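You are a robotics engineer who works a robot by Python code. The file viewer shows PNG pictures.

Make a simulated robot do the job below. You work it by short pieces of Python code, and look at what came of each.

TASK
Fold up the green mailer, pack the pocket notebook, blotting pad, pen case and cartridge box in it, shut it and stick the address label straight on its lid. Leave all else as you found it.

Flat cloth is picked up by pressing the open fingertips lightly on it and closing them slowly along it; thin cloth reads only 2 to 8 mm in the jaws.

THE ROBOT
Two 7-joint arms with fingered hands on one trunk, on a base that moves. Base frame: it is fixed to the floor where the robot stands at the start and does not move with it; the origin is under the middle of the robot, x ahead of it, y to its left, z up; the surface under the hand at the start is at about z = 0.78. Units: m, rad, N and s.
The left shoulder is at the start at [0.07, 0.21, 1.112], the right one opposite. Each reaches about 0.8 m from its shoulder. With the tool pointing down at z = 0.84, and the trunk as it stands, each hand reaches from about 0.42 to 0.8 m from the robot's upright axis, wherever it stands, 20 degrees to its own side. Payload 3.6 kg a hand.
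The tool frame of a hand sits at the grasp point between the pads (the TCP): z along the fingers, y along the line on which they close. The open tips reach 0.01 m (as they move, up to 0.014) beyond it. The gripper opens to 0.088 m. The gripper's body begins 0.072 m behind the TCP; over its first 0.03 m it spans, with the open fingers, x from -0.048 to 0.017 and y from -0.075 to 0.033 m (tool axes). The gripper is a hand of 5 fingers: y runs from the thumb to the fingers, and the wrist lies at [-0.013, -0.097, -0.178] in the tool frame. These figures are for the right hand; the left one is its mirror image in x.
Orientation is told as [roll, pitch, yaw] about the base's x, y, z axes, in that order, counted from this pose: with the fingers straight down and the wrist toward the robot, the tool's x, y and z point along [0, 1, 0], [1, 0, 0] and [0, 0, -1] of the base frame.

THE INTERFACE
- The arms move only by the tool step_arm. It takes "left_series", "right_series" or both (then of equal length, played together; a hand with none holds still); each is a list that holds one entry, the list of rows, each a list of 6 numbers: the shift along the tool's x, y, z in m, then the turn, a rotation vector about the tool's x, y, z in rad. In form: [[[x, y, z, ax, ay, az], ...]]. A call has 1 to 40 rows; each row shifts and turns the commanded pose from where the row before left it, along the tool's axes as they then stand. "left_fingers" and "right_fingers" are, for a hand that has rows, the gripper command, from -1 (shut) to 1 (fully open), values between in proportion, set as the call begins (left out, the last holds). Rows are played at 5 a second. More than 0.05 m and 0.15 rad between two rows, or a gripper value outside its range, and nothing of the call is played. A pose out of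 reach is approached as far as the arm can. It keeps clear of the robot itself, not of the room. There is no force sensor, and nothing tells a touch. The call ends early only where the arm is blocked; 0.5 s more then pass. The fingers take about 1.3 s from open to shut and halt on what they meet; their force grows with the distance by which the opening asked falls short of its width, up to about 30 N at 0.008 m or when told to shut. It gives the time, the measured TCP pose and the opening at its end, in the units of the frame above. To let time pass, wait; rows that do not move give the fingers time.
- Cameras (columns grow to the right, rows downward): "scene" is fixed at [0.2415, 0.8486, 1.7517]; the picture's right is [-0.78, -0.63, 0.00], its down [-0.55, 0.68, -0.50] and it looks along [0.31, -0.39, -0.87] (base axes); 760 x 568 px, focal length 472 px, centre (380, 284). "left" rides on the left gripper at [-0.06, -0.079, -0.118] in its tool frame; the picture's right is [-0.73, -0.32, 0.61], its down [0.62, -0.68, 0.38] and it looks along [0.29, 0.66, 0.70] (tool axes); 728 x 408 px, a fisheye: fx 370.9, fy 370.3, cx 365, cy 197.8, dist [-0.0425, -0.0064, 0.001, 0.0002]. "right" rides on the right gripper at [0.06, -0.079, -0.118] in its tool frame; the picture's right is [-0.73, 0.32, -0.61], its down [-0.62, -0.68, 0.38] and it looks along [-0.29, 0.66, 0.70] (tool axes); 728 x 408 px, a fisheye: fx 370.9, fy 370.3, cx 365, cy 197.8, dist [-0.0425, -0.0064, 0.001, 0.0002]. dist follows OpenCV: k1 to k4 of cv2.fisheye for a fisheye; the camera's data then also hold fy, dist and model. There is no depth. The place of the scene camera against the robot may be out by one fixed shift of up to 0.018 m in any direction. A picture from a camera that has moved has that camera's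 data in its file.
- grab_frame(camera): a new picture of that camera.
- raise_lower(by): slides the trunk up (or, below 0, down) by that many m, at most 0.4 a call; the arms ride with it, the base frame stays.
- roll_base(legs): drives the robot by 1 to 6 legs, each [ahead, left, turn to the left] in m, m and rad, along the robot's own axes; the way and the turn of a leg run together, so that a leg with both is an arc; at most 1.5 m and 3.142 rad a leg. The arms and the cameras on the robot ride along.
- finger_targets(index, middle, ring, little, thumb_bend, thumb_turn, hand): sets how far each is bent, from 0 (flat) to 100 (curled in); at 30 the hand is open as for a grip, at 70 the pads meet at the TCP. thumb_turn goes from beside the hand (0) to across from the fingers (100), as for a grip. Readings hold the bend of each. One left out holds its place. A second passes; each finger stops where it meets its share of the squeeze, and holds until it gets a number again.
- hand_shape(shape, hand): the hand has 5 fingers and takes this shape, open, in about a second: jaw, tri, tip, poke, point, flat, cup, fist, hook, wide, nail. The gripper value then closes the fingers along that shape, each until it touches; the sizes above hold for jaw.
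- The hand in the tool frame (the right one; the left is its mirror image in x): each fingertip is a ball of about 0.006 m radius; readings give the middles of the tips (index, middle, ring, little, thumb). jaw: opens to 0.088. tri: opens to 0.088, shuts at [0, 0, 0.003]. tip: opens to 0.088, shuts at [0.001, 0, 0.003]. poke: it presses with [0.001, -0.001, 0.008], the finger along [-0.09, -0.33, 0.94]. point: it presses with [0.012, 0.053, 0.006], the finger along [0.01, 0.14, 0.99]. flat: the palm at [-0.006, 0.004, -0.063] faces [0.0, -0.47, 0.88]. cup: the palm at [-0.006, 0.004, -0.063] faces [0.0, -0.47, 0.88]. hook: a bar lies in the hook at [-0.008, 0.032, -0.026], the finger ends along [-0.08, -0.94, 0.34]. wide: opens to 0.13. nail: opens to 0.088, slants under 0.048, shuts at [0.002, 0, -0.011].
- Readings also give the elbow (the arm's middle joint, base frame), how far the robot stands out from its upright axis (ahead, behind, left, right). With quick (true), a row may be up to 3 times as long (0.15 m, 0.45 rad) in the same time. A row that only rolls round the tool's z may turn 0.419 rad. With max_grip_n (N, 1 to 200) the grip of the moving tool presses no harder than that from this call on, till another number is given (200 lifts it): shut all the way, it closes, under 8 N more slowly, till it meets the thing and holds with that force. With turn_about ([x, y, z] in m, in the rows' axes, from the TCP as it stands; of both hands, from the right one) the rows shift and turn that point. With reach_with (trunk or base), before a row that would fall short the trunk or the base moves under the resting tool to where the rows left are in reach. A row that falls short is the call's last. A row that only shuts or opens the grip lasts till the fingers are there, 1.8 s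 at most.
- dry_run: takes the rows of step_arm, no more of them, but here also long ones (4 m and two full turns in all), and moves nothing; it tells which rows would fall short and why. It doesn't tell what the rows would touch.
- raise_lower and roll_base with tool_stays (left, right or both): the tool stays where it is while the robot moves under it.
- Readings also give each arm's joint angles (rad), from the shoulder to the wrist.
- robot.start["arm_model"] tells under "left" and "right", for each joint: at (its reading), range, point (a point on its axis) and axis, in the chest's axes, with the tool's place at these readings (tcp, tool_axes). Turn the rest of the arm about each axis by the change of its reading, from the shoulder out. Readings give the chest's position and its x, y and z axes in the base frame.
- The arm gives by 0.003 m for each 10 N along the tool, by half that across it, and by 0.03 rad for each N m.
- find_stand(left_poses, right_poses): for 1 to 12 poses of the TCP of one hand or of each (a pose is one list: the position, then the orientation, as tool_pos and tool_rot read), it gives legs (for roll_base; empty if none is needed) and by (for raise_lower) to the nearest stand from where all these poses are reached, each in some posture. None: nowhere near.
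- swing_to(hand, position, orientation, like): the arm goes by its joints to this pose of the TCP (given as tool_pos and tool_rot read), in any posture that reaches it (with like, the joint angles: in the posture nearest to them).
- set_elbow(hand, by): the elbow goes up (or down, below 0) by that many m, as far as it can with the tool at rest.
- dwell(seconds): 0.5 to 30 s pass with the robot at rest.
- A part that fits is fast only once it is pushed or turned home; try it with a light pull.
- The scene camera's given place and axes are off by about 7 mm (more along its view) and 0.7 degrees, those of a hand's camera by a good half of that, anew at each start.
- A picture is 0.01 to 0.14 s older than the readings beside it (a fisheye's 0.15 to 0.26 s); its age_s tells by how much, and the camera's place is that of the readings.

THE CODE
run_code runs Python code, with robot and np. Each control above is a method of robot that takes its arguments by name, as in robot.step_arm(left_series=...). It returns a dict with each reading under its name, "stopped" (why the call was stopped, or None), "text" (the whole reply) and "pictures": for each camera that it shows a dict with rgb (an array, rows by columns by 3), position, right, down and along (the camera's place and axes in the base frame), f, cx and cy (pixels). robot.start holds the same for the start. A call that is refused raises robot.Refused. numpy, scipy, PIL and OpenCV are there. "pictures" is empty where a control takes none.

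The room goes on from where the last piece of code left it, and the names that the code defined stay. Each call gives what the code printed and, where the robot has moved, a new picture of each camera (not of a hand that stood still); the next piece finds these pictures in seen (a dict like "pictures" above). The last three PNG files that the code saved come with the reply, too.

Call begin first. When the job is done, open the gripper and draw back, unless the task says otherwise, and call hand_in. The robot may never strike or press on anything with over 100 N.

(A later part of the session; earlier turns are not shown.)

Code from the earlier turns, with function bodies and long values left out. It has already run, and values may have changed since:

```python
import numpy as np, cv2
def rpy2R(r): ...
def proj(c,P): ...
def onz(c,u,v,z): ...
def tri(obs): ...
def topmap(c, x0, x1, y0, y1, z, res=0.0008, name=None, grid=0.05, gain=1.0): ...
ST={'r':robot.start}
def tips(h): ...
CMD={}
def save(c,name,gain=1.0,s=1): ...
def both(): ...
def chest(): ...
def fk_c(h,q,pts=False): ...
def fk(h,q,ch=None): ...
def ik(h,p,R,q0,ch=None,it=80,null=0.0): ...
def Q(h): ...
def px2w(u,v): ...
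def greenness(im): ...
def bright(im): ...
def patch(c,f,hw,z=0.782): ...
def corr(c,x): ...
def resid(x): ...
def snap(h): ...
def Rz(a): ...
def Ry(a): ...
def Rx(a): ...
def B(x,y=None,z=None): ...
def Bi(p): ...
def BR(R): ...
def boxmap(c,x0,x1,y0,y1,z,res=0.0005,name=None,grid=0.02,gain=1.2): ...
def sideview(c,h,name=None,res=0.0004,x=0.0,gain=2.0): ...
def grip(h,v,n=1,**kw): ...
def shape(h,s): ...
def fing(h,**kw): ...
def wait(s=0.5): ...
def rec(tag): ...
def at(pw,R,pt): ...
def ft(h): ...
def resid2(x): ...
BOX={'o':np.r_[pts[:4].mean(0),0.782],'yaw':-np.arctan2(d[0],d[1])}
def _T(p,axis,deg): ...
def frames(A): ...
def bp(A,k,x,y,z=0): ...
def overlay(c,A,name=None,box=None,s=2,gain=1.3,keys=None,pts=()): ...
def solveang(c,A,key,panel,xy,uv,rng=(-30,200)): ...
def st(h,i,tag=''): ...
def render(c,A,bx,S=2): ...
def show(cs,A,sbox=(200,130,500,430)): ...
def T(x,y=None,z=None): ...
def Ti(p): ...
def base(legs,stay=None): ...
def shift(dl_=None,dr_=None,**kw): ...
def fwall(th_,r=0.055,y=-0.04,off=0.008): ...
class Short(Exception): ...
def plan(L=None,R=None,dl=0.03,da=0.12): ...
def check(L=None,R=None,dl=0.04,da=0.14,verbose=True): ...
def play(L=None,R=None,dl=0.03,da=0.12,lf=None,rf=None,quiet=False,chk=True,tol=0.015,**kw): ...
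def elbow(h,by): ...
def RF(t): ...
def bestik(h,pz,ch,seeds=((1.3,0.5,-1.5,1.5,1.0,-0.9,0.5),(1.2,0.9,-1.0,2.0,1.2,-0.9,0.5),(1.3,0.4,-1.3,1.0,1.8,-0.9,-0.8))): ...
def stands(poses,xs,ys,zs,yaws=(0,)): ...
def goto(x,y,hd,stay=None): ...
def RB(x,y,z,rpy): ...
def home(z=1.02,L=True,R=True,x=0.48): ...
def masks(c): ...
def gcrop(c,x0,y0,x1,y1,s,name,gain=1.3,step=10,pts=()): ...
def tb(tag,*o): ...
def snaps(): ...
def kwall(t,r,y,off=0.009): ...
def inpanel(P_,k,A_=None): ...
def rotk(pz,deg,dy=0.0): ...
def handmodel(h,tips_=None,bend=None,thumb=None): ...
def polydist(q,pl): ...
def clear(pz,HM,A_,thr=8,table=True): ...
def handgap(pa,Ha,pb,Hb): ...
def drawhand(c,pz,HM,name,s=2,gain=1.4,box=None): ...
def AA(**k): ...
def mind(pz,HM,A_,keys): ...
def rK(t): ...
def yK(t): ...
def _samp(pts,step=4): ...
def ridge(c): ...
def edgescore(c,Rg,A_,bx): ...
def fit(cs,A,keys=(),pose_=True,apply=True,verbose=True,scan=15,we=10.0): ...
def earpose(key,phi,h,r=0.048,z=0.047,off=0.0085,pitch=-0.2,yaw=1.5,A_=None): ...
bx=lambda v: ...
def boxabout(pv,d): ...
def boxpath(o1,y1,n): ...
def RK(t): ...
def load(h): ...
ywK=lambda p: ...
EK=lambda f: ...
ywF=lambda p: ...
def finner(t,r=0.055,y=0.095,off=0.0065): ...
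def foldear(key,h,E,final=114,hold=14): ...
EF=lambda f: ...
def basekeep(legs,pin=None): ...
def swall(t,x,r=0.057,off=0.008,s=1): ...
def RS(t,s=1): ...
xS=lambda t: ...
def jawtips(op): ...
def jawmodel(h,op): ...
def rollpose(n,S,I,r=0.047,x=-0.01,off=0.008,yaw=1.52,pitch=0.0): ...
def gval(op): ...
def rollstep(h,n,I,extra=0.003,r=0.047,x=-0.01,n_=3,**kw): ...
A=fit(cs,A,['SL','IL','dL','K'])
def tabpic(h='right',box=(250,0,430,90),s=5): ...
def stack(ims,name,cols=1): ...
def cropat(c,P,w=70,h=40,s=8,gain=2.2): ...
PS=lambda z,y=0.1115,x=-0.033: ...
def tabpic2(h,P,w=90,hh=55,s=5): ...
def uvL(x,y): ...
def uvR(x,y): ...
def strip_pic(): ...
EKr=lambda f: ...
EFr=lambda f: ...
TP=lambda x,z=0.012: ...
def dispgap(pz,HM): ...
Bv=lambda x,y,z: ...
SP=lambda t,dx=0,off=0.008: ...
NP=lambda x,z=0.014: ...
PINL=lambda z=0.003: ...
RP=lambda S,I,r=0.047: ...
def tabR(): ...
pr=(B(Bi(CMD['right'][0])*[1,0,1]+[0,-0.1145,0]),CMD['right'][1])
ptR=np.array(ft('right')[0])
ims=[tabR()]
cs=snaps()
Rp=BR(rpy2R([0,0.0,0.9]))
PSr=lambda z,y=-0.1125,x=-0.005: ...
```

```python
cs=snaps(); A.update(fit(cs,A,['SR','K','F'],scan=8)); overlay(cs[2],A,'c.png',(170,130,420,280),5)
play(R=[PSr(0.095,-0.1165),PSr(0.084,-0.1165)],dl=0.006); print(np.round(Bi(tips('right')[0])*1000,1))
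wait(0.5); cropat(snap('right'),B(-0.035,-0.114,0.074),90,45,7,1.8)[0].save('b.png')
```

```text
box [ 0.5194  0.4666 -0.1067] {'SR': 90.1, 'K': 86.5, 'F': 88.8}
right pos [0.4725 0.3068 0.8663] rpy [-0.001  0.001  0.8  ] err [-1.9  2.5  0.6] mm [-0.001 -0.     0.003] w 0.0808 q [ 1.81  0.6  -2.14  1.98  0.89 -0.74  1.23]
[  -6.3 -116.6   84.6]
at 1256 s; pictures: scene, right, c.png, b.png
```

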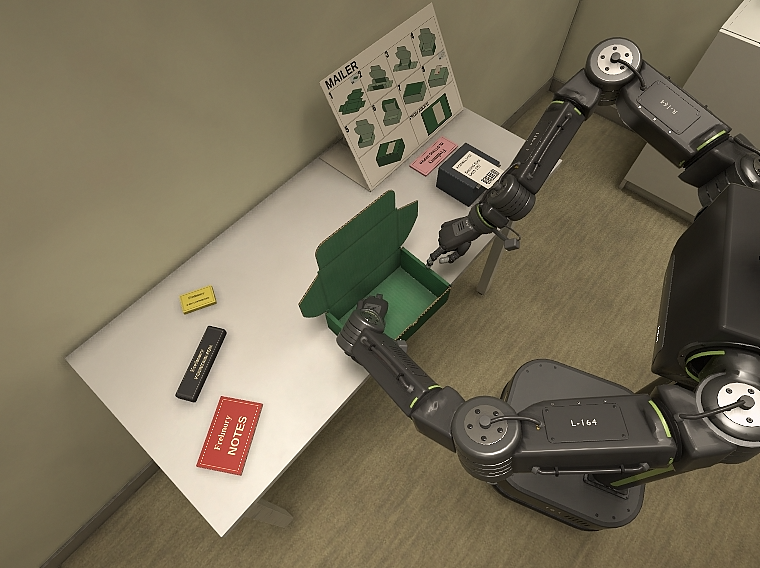

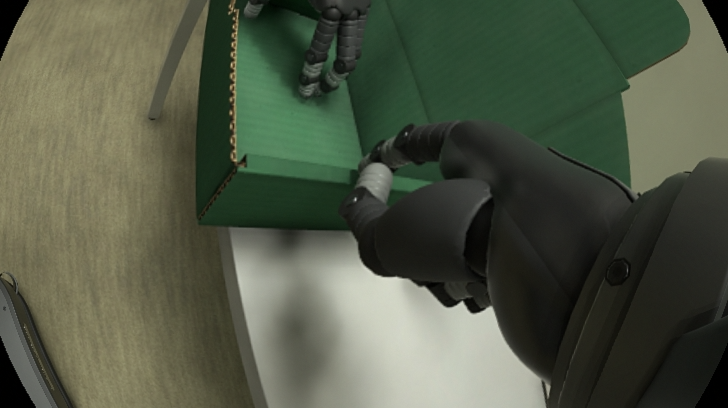

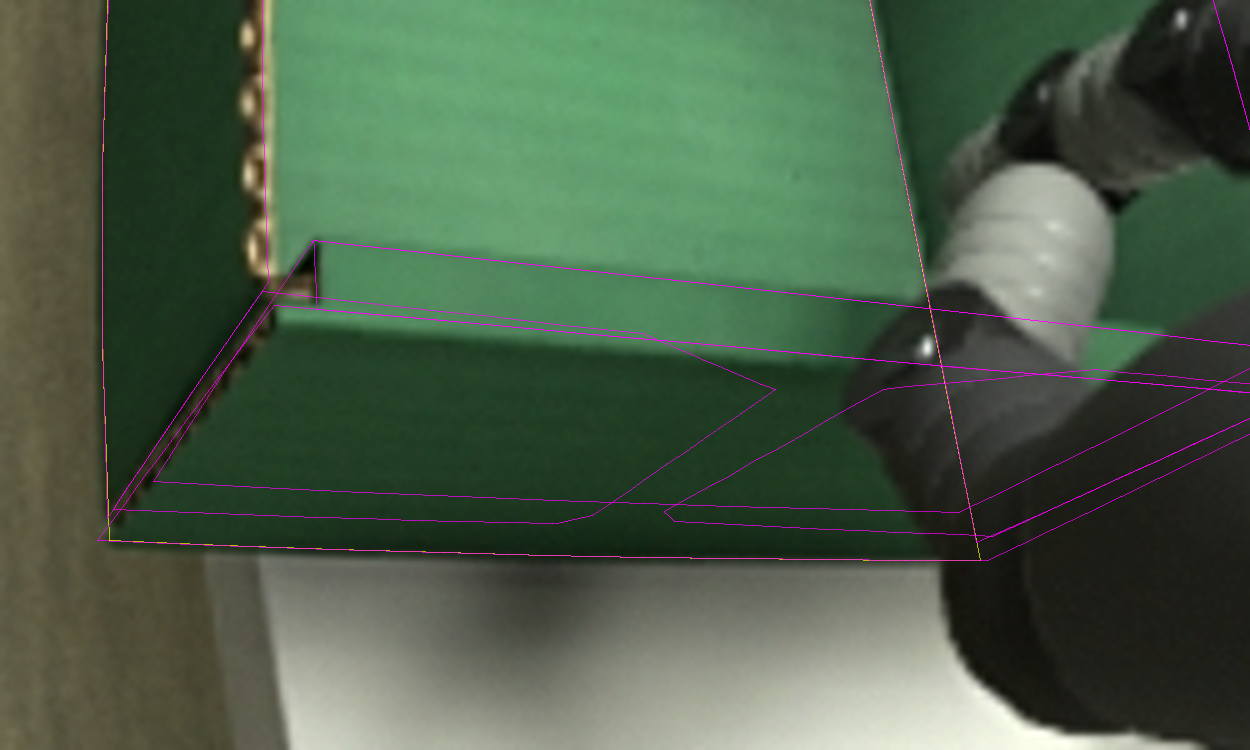

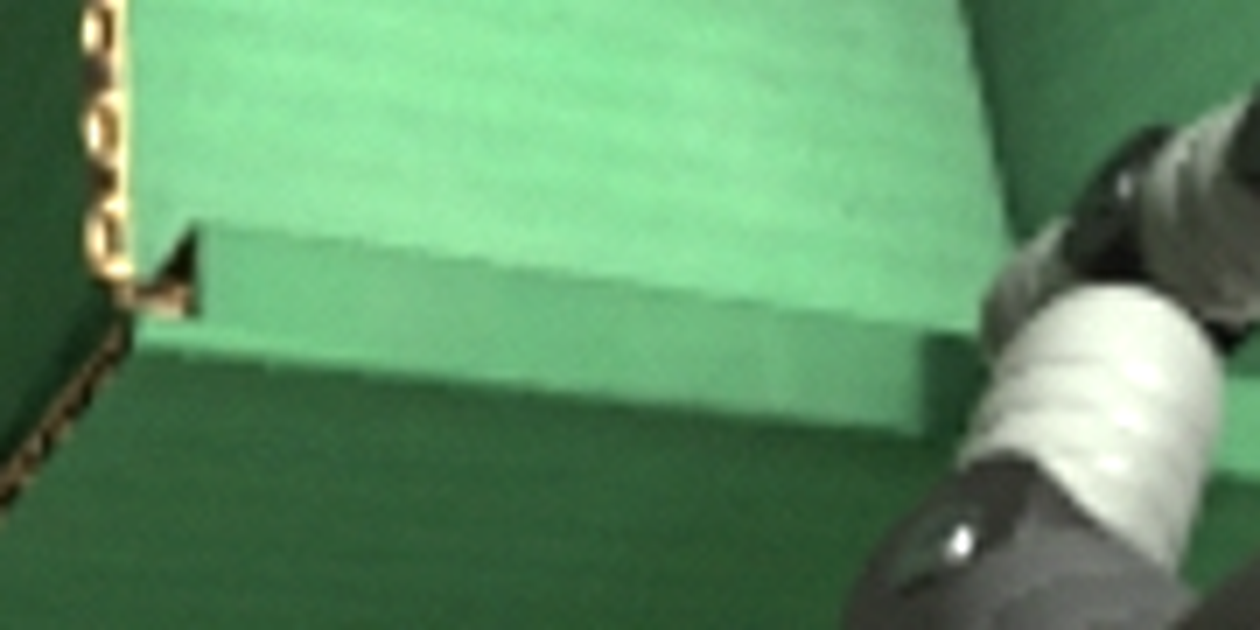

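```python
ims=[tabR()]
for z in (0.080,0.076,0.072,0.069):
    play(R=PSr(z,-0.1158),dl=0.002,quiet=True); l=load('right')
    t=Bi(tips('right')[0])*1000; print(z,np.round(t,1),l)
    if l[0][2]>8 or t[2]<76: break
ims.append(tabR()); wait(4); play(R=PSr(0.10,-0.1158),dl=0.006,quiet=True); ims.append(tabR())
stack(ims,'a.png',2)
```

```text
0.08 [  -6.1 -115.9   81. ] (array([-1.7,  2.5,  1. ]), array([-2., -1.,  3.]))
0.076 [  -5.6 -113.9   79.3] (array([-1. ,  2.5,  3.2]), array([ 4., -4.,  4.]))
0.072 [  -6.3 -114.4   79.7] (array([-2.5,  1.1,  5.7]), array([ 10., -11.,   5.]))
0.069 [  -4.2 -113.6   77.3] (array([-1.6,  2. ,  7.3]), array([ 17., -17.,   4.]))
at 1269 s; pictures: scene, right, a.png
```

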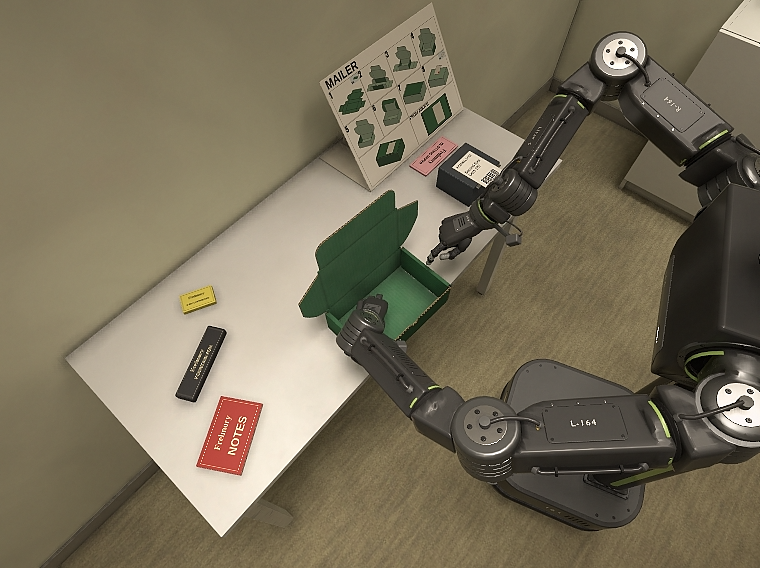

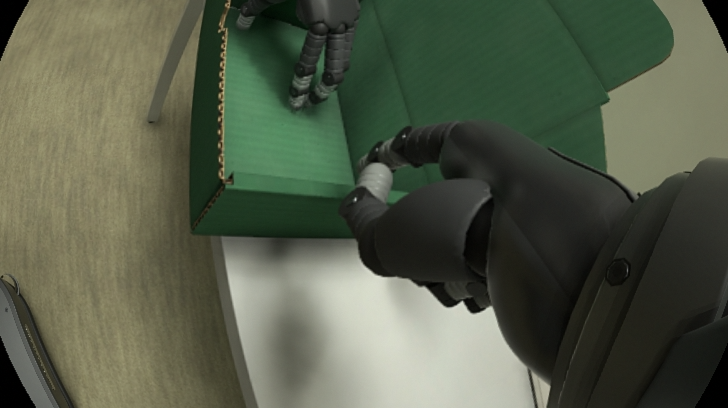

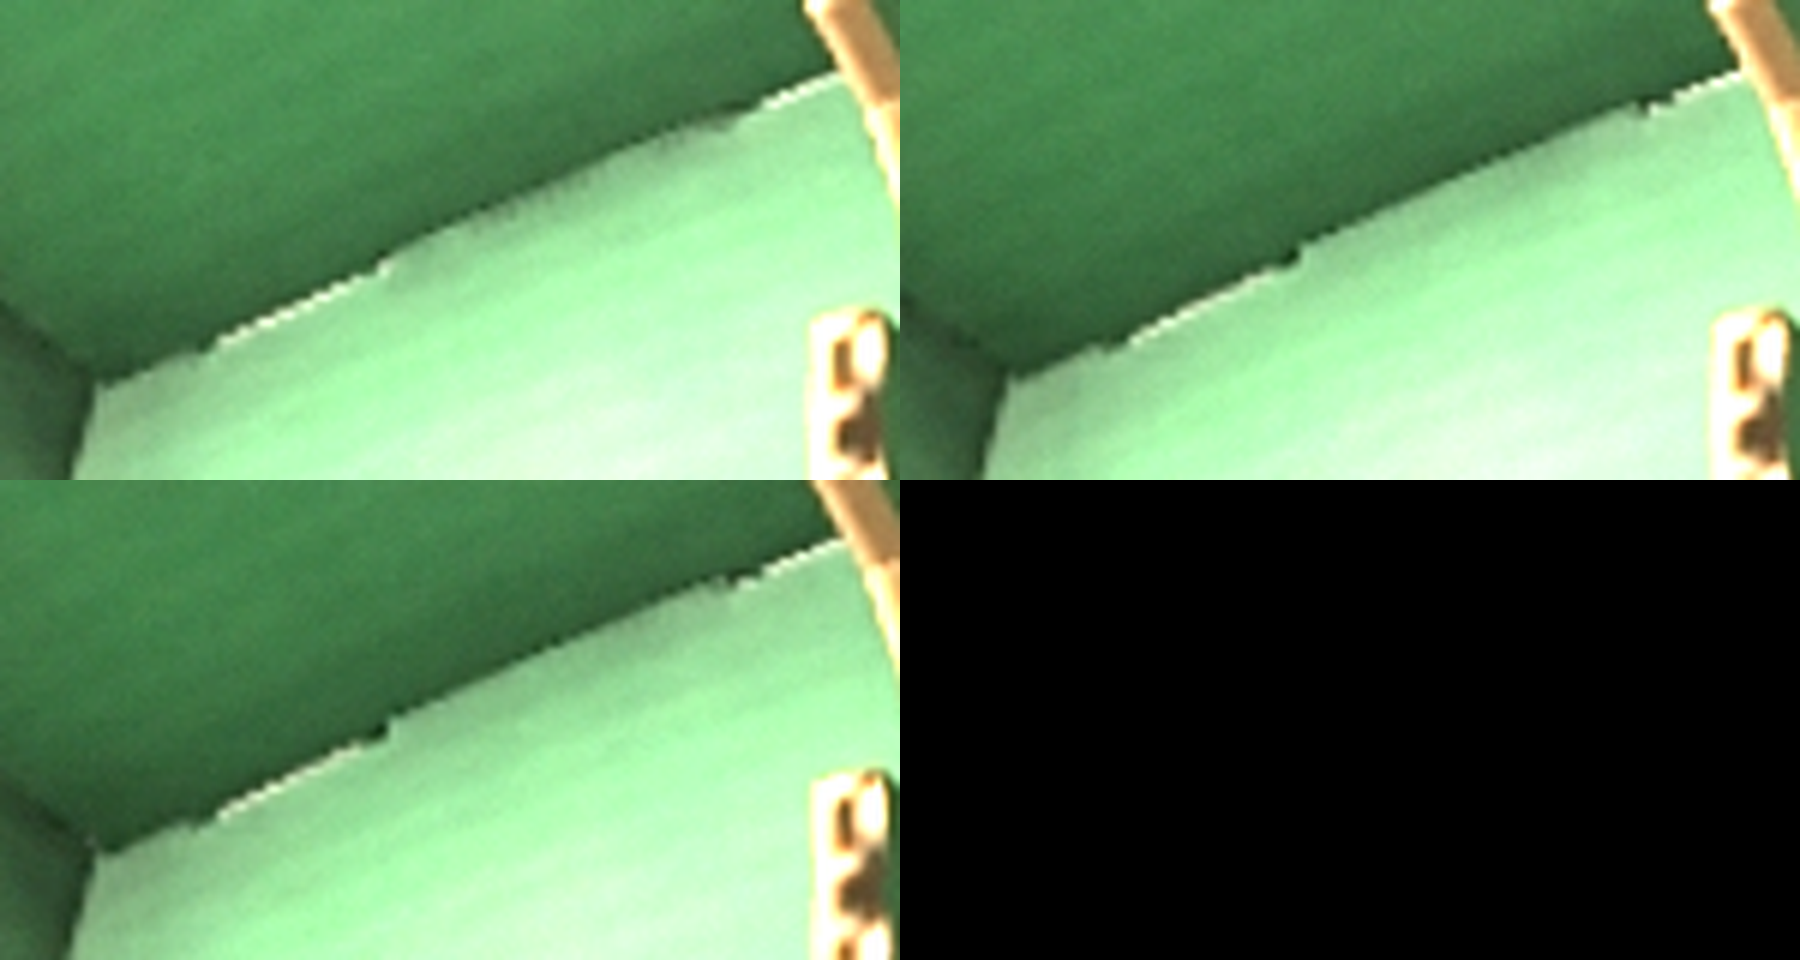

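```python
play(R=(B(-0.07,-0.20,0.15),BR(rpy2R([0,0,0.9]))),dl=0.03,quiet=True); shape('right','jaw')
play(L=(CMD['left'][0]+[0,0,0.02],CMD['left'][1]),dl=0.006,quiet=True)
HMl=handmodel('left')
def pushback(y,d,yaw=-0.7):
    Rl=BR(rpy2R([0,-0.02,yaw])); xs=np.arange(-0.01,0.04,0.001)
    xc=next(x for x in xs if any(s.startswith('K:') for s in clear((B(x,y,0.013),Rl),HMl,A,thr=0.5,table=False)))
    print('contact',round(xc,3),clear((B(xc,y,0.013),Rl),HMl,A,thr=5,table=False))
    play(L=[(B(xc-0.006,y,0.016),Rl)],dl=0.015,quiet=True)
    play(L=(B(xc+d,y,0.013),Rl),dl=0.004,quiet=True)
    play(L=(B(xc+d-0.008,y,0.016),Rl),dl=0.015,quiet=True)
    BOX['o']=BOX['o']+Bv(d*0.85,0,0)
    cs=snaps(); fit(cs,A,[],verbose=False); A.update(fit(cs,A,['K'],scan=3))
    print('overhang right',round(Ti(B(-0.0728,-0.115,0))[0]+0.1705,4),'left',round(Ti(B(-0.0728,0.115,0))[0]+0.1705,4)); return cs
cs=pushback(-0.04,0.022); cs=pushback(-0.025,0.016); show(cs,A)
```

```text
contact 0.008 ['floor:middle 4', 'K:little 0']
box [ 0.5383  0.4624 -0.0506] {'K': 86.5}
overhang right 0.0027 left 0.0058
contact 0.008 ['floor:middle 4', 'K:little 0']
box [ 0.5534  0.4606 -0.0224] {'K': 86.5}
overhang right 0.0211 left 0.0177
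at 1284 s; pictures: scene, right, left, a.png, b.png, c.png
```

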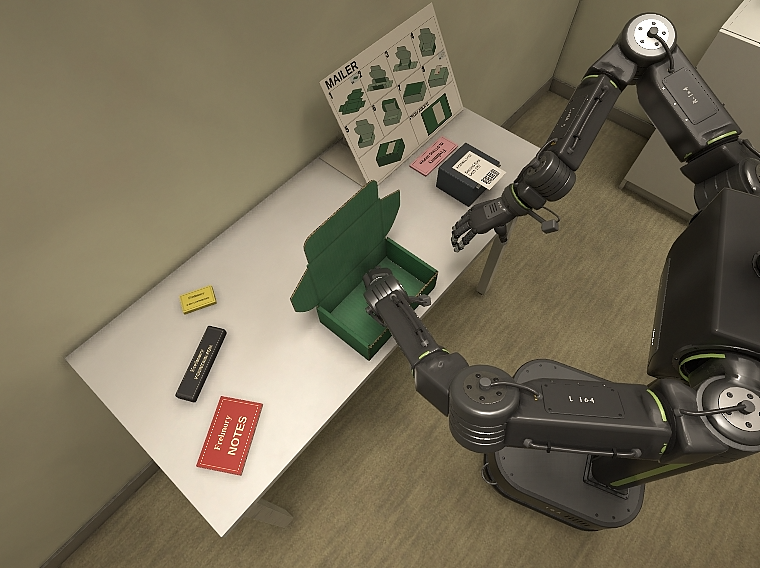

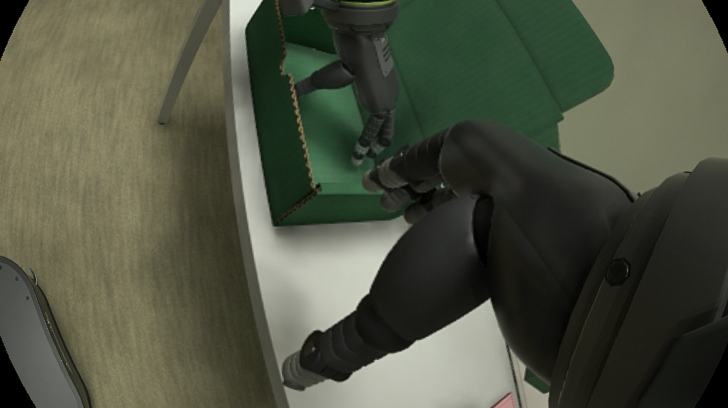

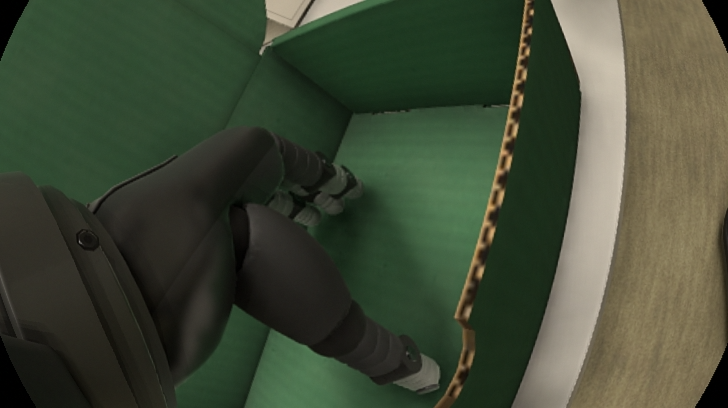

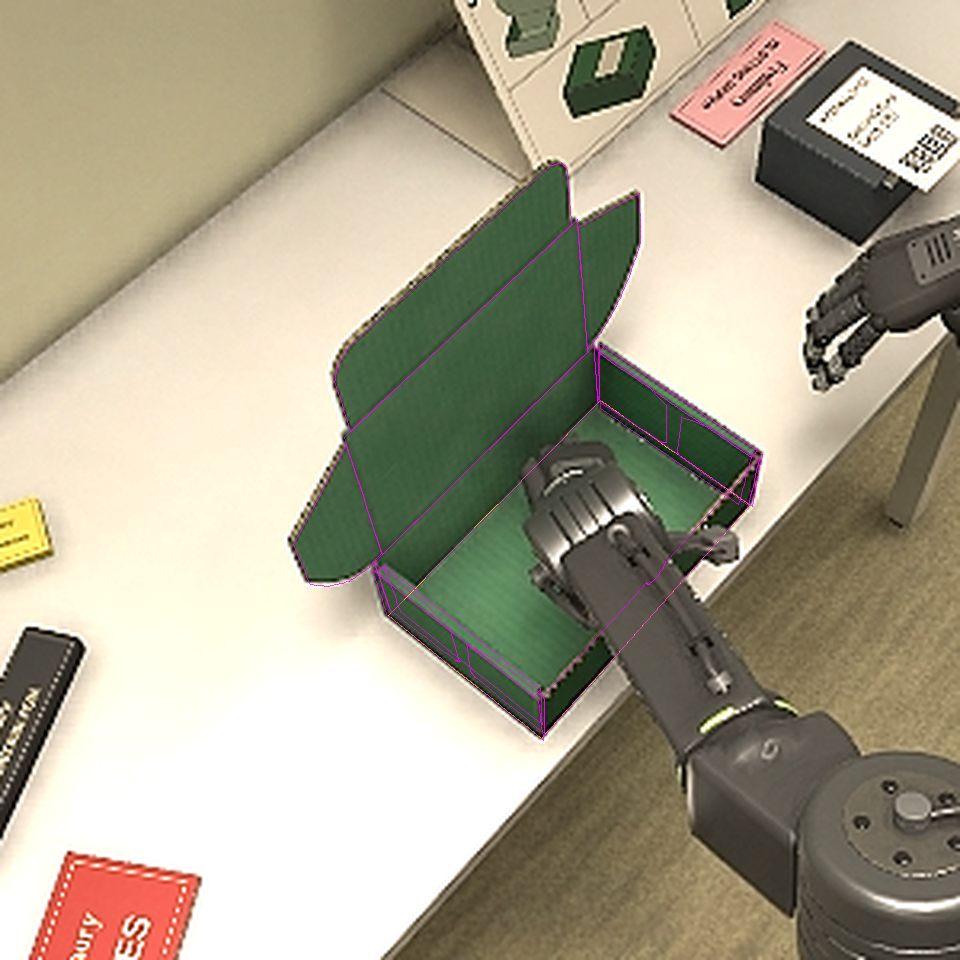

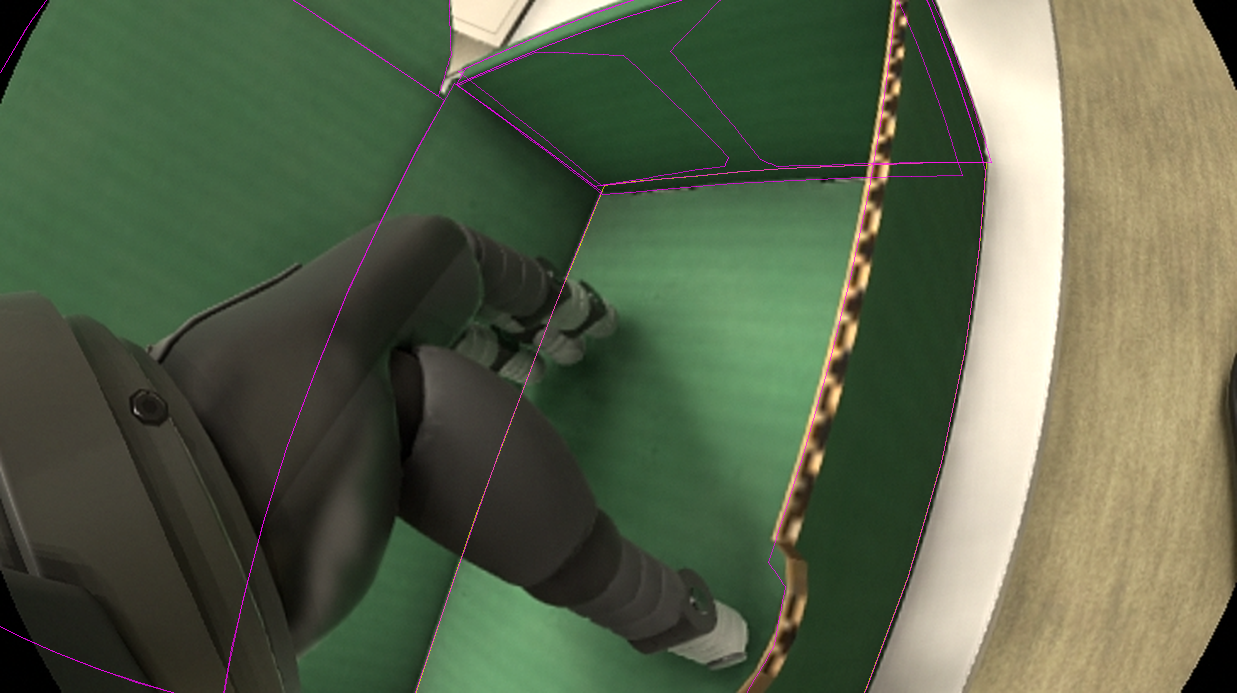

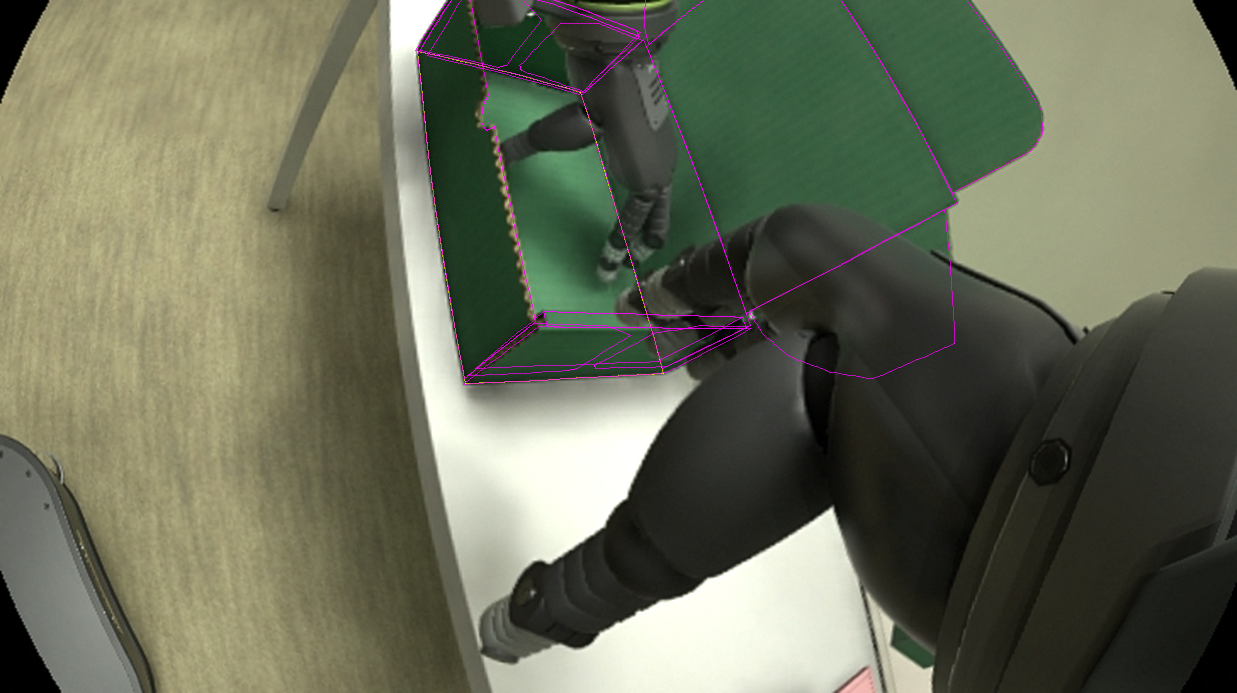

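```python
play(L=[(CMD['left'][0]+Bv(-0.005,0,0.11),CMD['left'][1]),RB(0.46,0.2,0.96,[0,-0.2,-0.6])],dl=0.03,quiet=True)
V={}
for nm,p,r in [('p1',(0.62,0.15,0.93),[0,-0.1,-0.2]),('p2',(0.69,0.08,0.92),[0,0.0,-0.5]),('p3',(0.68,-0.04,0.93),[0,0,0.5])]:
    bad=check(R=(np.array(p),rpy2R(r)),verbose=False); print(nm,bad)
    if bad: continue
    play(R=(np.array(p),rpy2R(r)),dl=0.03); wait(0.5); V[nm]=snap('right')
for nm,f in zip(V,'abc'): save(V[nm],f+'.png',1.2,1.7)
```

```text
p1 {}
right pos [0.6177 0.1546 0.9311] rpy [-0.002 -0.104 -0.196] err [-2.3  4.6  1.1] mm [-0.003 -0.004  0.004] w 0.0834 q [ 1.95  0.76 -2.13  1.77  0.99 -1.2   1.66]
p2 {}
right pos [0.6866 0.0837 0.9207] rpy [-0.001 -0.002 -0.499] err [-3.4  3.7  0.7] mm [-0.002 -0.001  0.001] w 0.0834 q [ 1.86  0.71 -2.1   1.34  1.19 -1.2   1.53]
p3 {}
right pos [ 0.6793 -0.0379  0.9306] rpy [-0.003 -0.004  0.509] err [-0.7  2.1  0.6] mm [-0.001 -0.005  0.009] w 0.0834 q [ 1.78  1.13 -1.91  1.24  1.82 -0.82 -0.19]
at 1295 s; pictures: scene, right, left, a.png, b.png, c.png
```

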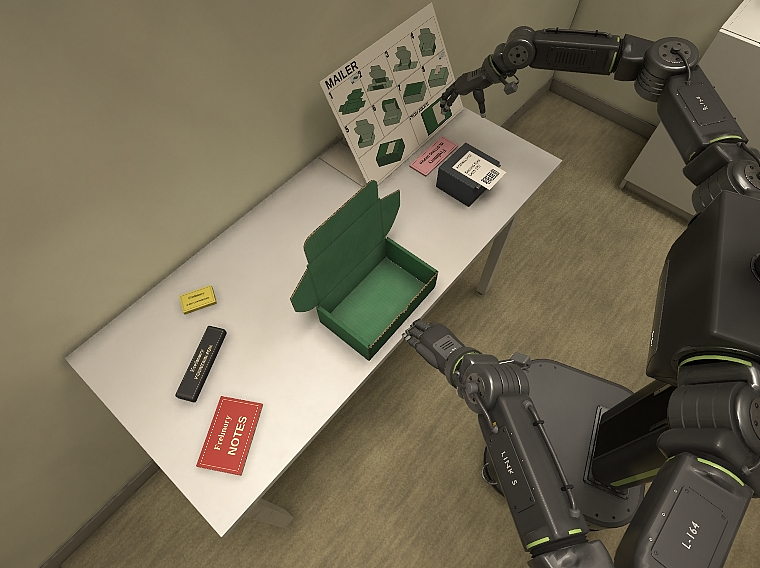

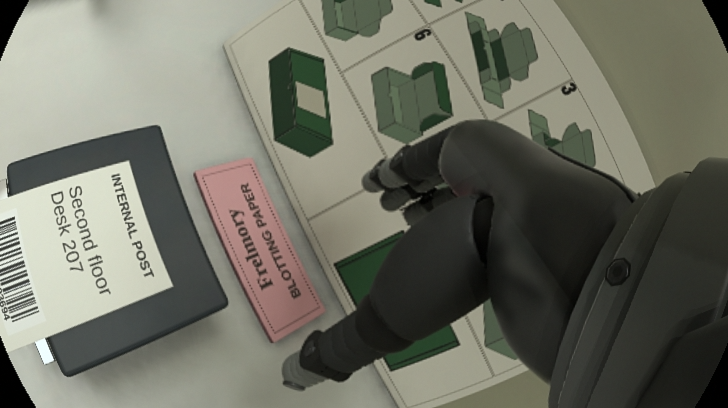

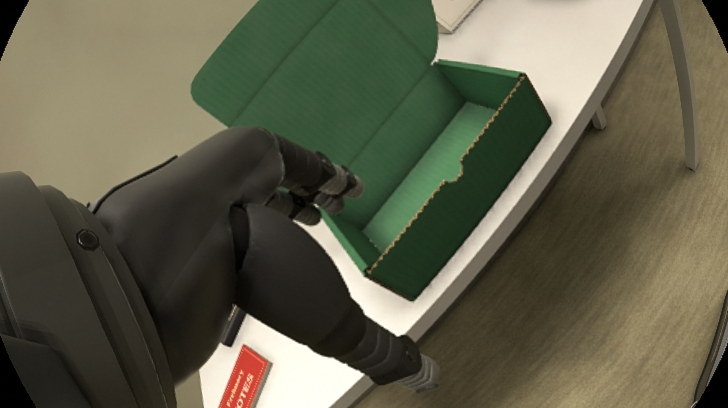

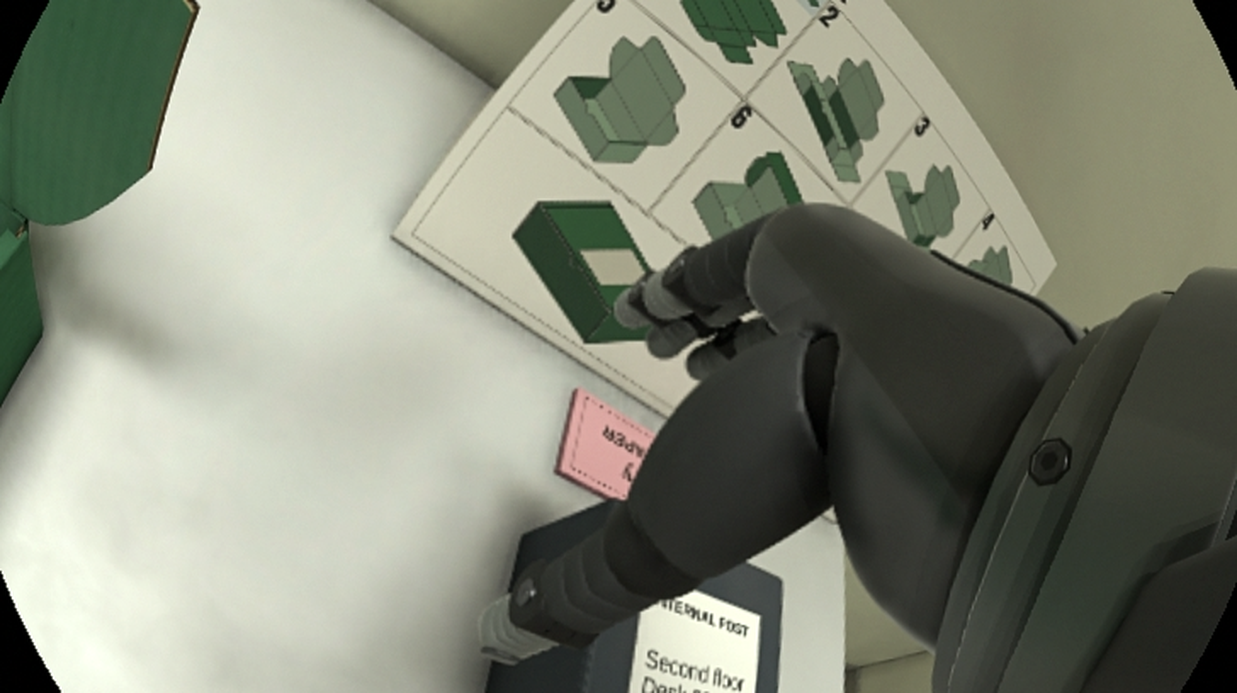

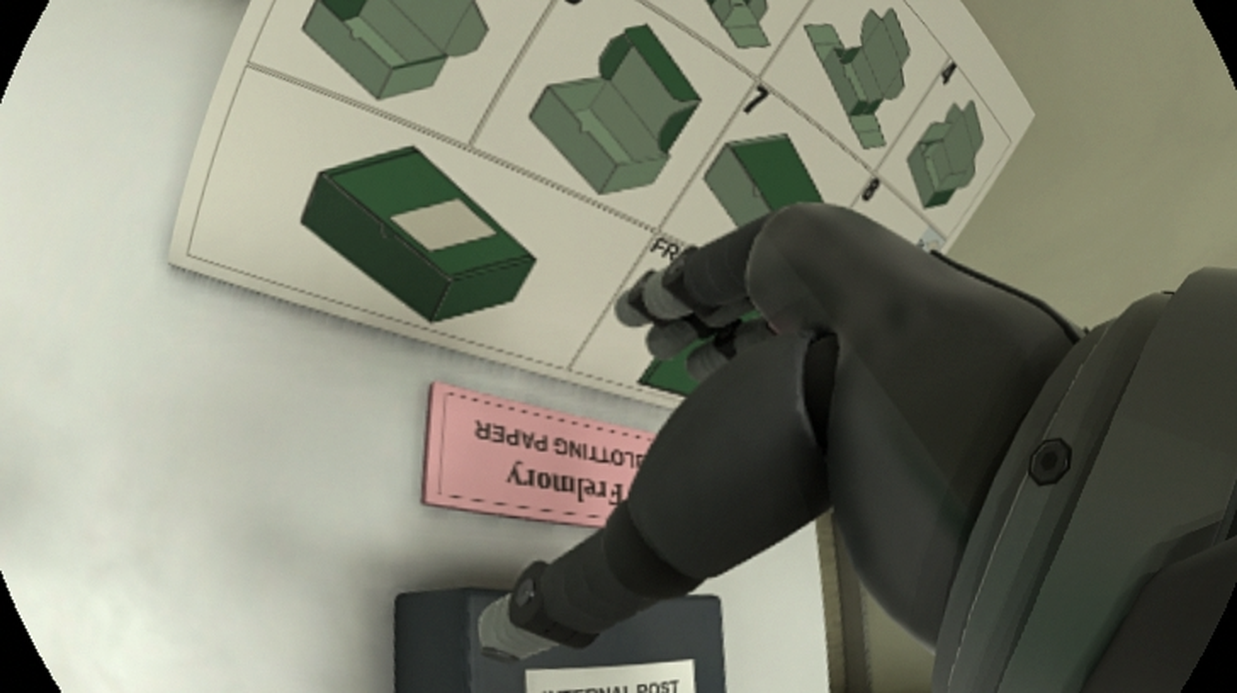

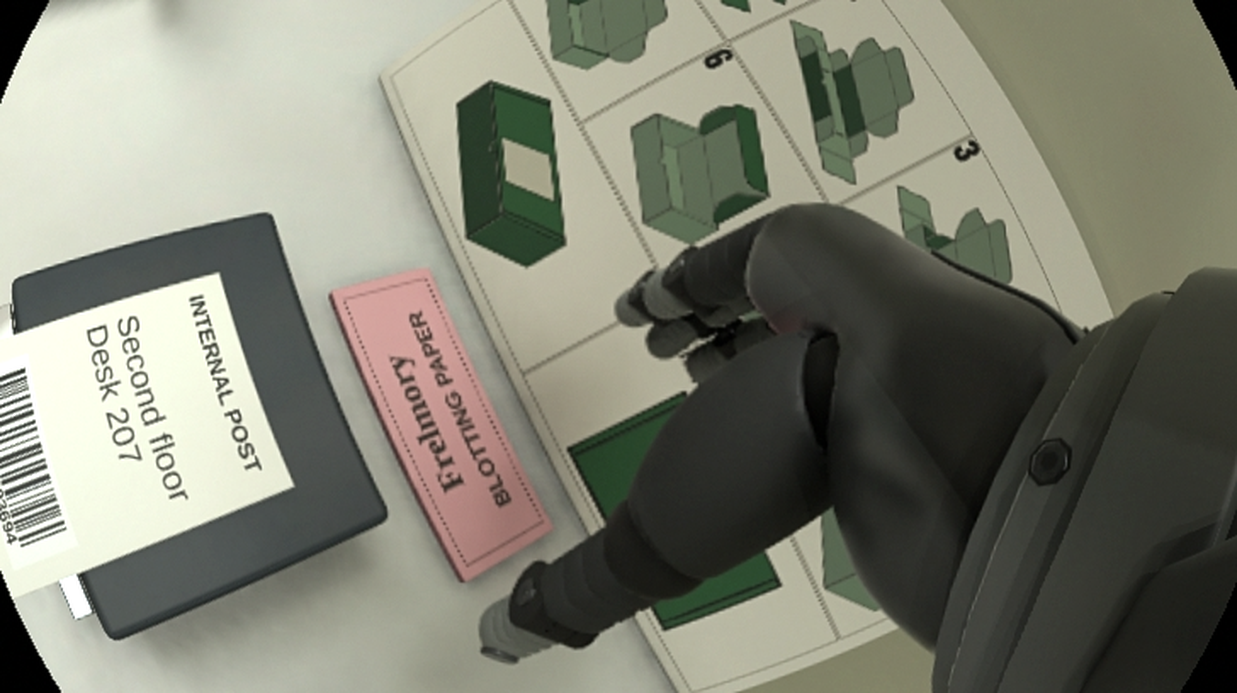

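```python
gcrop(V['p1'],315,220,385,300,11,'a.png',1.3,5)
gcrop(V['p2'],235,215,305,305,10,'b.png',1.3,5)
gcrop(V['p3'],180,145,340,350,5,'c.png',1.3,10)
for k in V: print(k,V[k]['position'])
```

```text
p1 [0.5379 0.2331 1.0431]
p2 [0.6447 0.1757 1.0408]
p3 [ 0.5795 -0.0225  1.052 ]
at 1295 s; pictures: a.png, b.png, c.png
```

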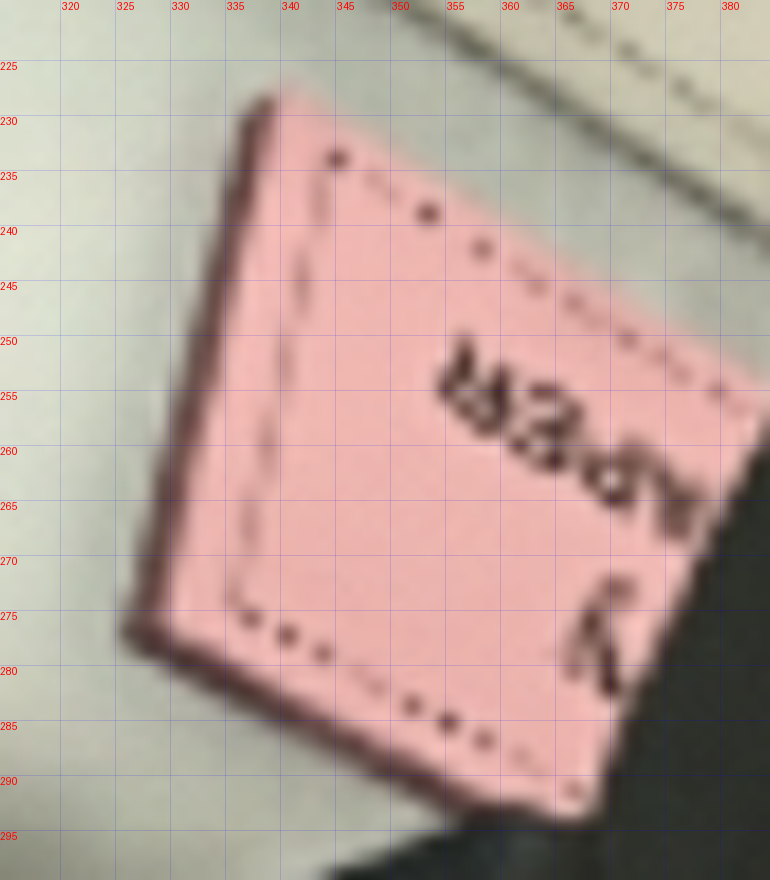

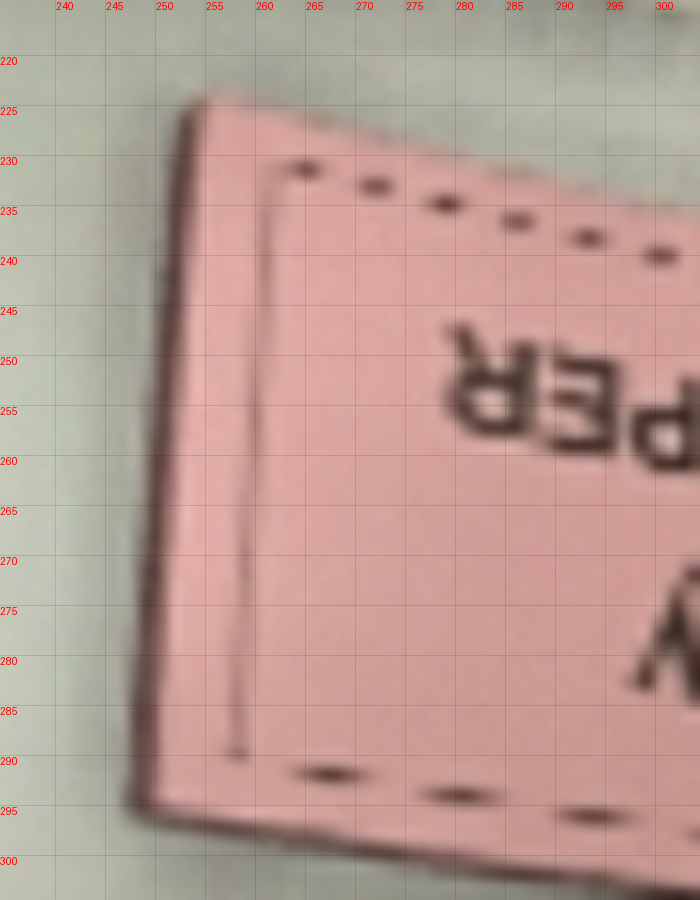

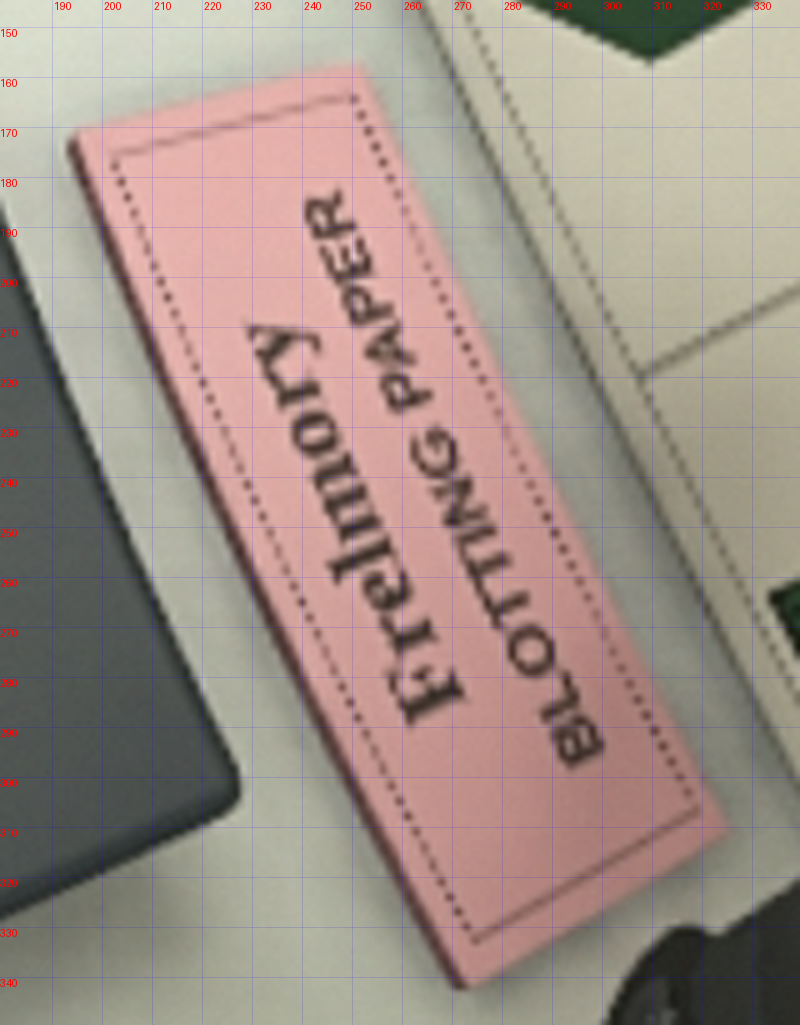

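```python
def tw(tag,*o):
    p,e=tri(o); print(tag,np.round(p,4),np.round(np.array(e)*1000,1)); return p
p1,p2,p3=V['p1'],V['p2'],V['p3']
a=tw('pad near-left top',(p1,329,276),(p2,249.8,295),(p3,195,170.8))
b=tw('pad far-left top',(p1,340,227.3),(p2,255,223.7),(p3,252,157))
tw('inner corner',(p1,335.3,274.8),(p2,258,290),(p3,202,176))
for z in (0.783,0.785,0.787): print(z,[np.round(onz(p3,u,v,z)[:2],4) for u,v in ((195,170.8),(252,157),(325.5,310.5),(273.5,342))])
# thickness from the side band in p1
P=onz(p1,329,276,0.785); print('px per mm of height',(proj(p1,P-[0,0,0.001])-proj(p1,P)))
s=1/1.7
tw('disp top far-left',(p3,272*s,213*s),(p2,478*s,590*s))
tw('disp top far-right',(p3,385*s,514*s),(p2,720*s,597*s),(p1,780*s,578*s))
tw('label top-left',(p3,219*s,273*s),(p2,526*s,669*s))
tw('label top-right',(p3,293*s,486*s),(p2,694*s,660*s),(p1,760*s,615*s))
tw('card corner',(p1,391*s,237*s),(p2,169*s,263*s),(p3,379*s,77*s))
print('card base',[np.round(onz(p3,u*s,v*s,0.78),4) for u,v in ((379,77),(510,372),(682,690))])
```

```text
pad near-left top [0.6988 0.0782 0.7855] [0.7 0.5 0.4]
pad far-left top [0.7565 0.076  0.7853] [0.8 0.6 0.4]
inner corner [0.703  0.0718 0.7858] [0.8 0.8 0.4]
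0.783 [array([0.7002, 0.0794]), array([0.7583, 0.0771]), array([ 0.7528, -0.0735]), array([ 0.6947, -0.0718])]
0.785 [array([0.6993, 0.0787]), array([0.7569, 0.0764]), array([ 0.7515, -0.0731]), array([ 0.6938, -0.0714])]
0.787 [array([0.6984, 0.0779]), array([0.7556, 0.0757]), array([ 0.7502, -0.0727]), array([ 0.693 , -0.0711])]
px per mm of height [-0.6317  0.3193]
disp top far-left [0.6561 0.0872 0.8569] [0.6 0.6]
disp top far-right [ 0.6517 -0.0262  0.853 ] [0.6 1.1 0.6]
label top-left [0.6293 0.0702 0.8556] [0.3 0.3]
label top-right [ 0.6259 -0.0055  0.8559] [0.3 0.6 0.4]
card corner [0.7819 0.2127 0.7817] [0.8 0.8 0.5]
card base [array([0.7836, 0.2149, 0.78  ]), array([0.7777, 0.0086, 0.78  ]), array([ 0.772 , -0.1989,  0.78  ])]
at 1295 s; pictures: none, as the robot has not moved
```

```python
PAD=dict(c=np.array([0.7254,0.0027]),yaw=-0.036,w=0.0575,l=0.150,h=0.005)
play(R=[(np.array([0.56,0.03,0.97]),rpy2R([0,-0.1,0.6])),RB(0.44,-0.22,0.98,[0,-0.2,0.6])],L=RB(0.44,0.22,0.98,[0,-0.2,-0.6]),dl=0.04,da=0.14,quiet=True)
base([[0,0,-0.275]]); goto(0.03,0.66,0.0)
c=snap('scene'); topmap(c,0.45,0.98,0.6,1.1,0.79,res=0.0005,name='a.png',gain=1.1)
for nm,p,r in [('n1',(0.58,0.90,0.90),[0,0,-0.5]),('n2',(0.70,0.80,0.89),[0,-0.1,0.0])]:
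    play(L=(np.array(p),rpy2R(r)),dl=0.03); wait(0.5); V[nm]=snap('left')
save(V['n1'],'b.png',1.1,1.7); save(V['n2'],'c.png',1.1,1.7)
```

```text
[-0.0312, 0.2251, -0.004]
 [0.0346, 0.6564, -0.016]
left pos [0.5793 0.8987 0.9009] rpy [-0.002 -0.003 -0.503] err [-0.7 -1.3  0.9] mm [-0.003 -0.002 -0.003] w 0.0822 q [ 1.96  1.07 -2.15  1.87  1.44 -0.66  0.38]
left pos [0.6991 0.7994 0.8904] rpy [ 0.001 -0.103 -0.005] err [-0.9 -0.6  0.4] mm [ 0.001 -0.003 -0.005] w 0.0822 q [ 1.77  0.55 -2.04  1.48  1.02 -0.84  1.27]
at 1307 s; pictures: scene, right, left, a.png, b.png, c.png
```

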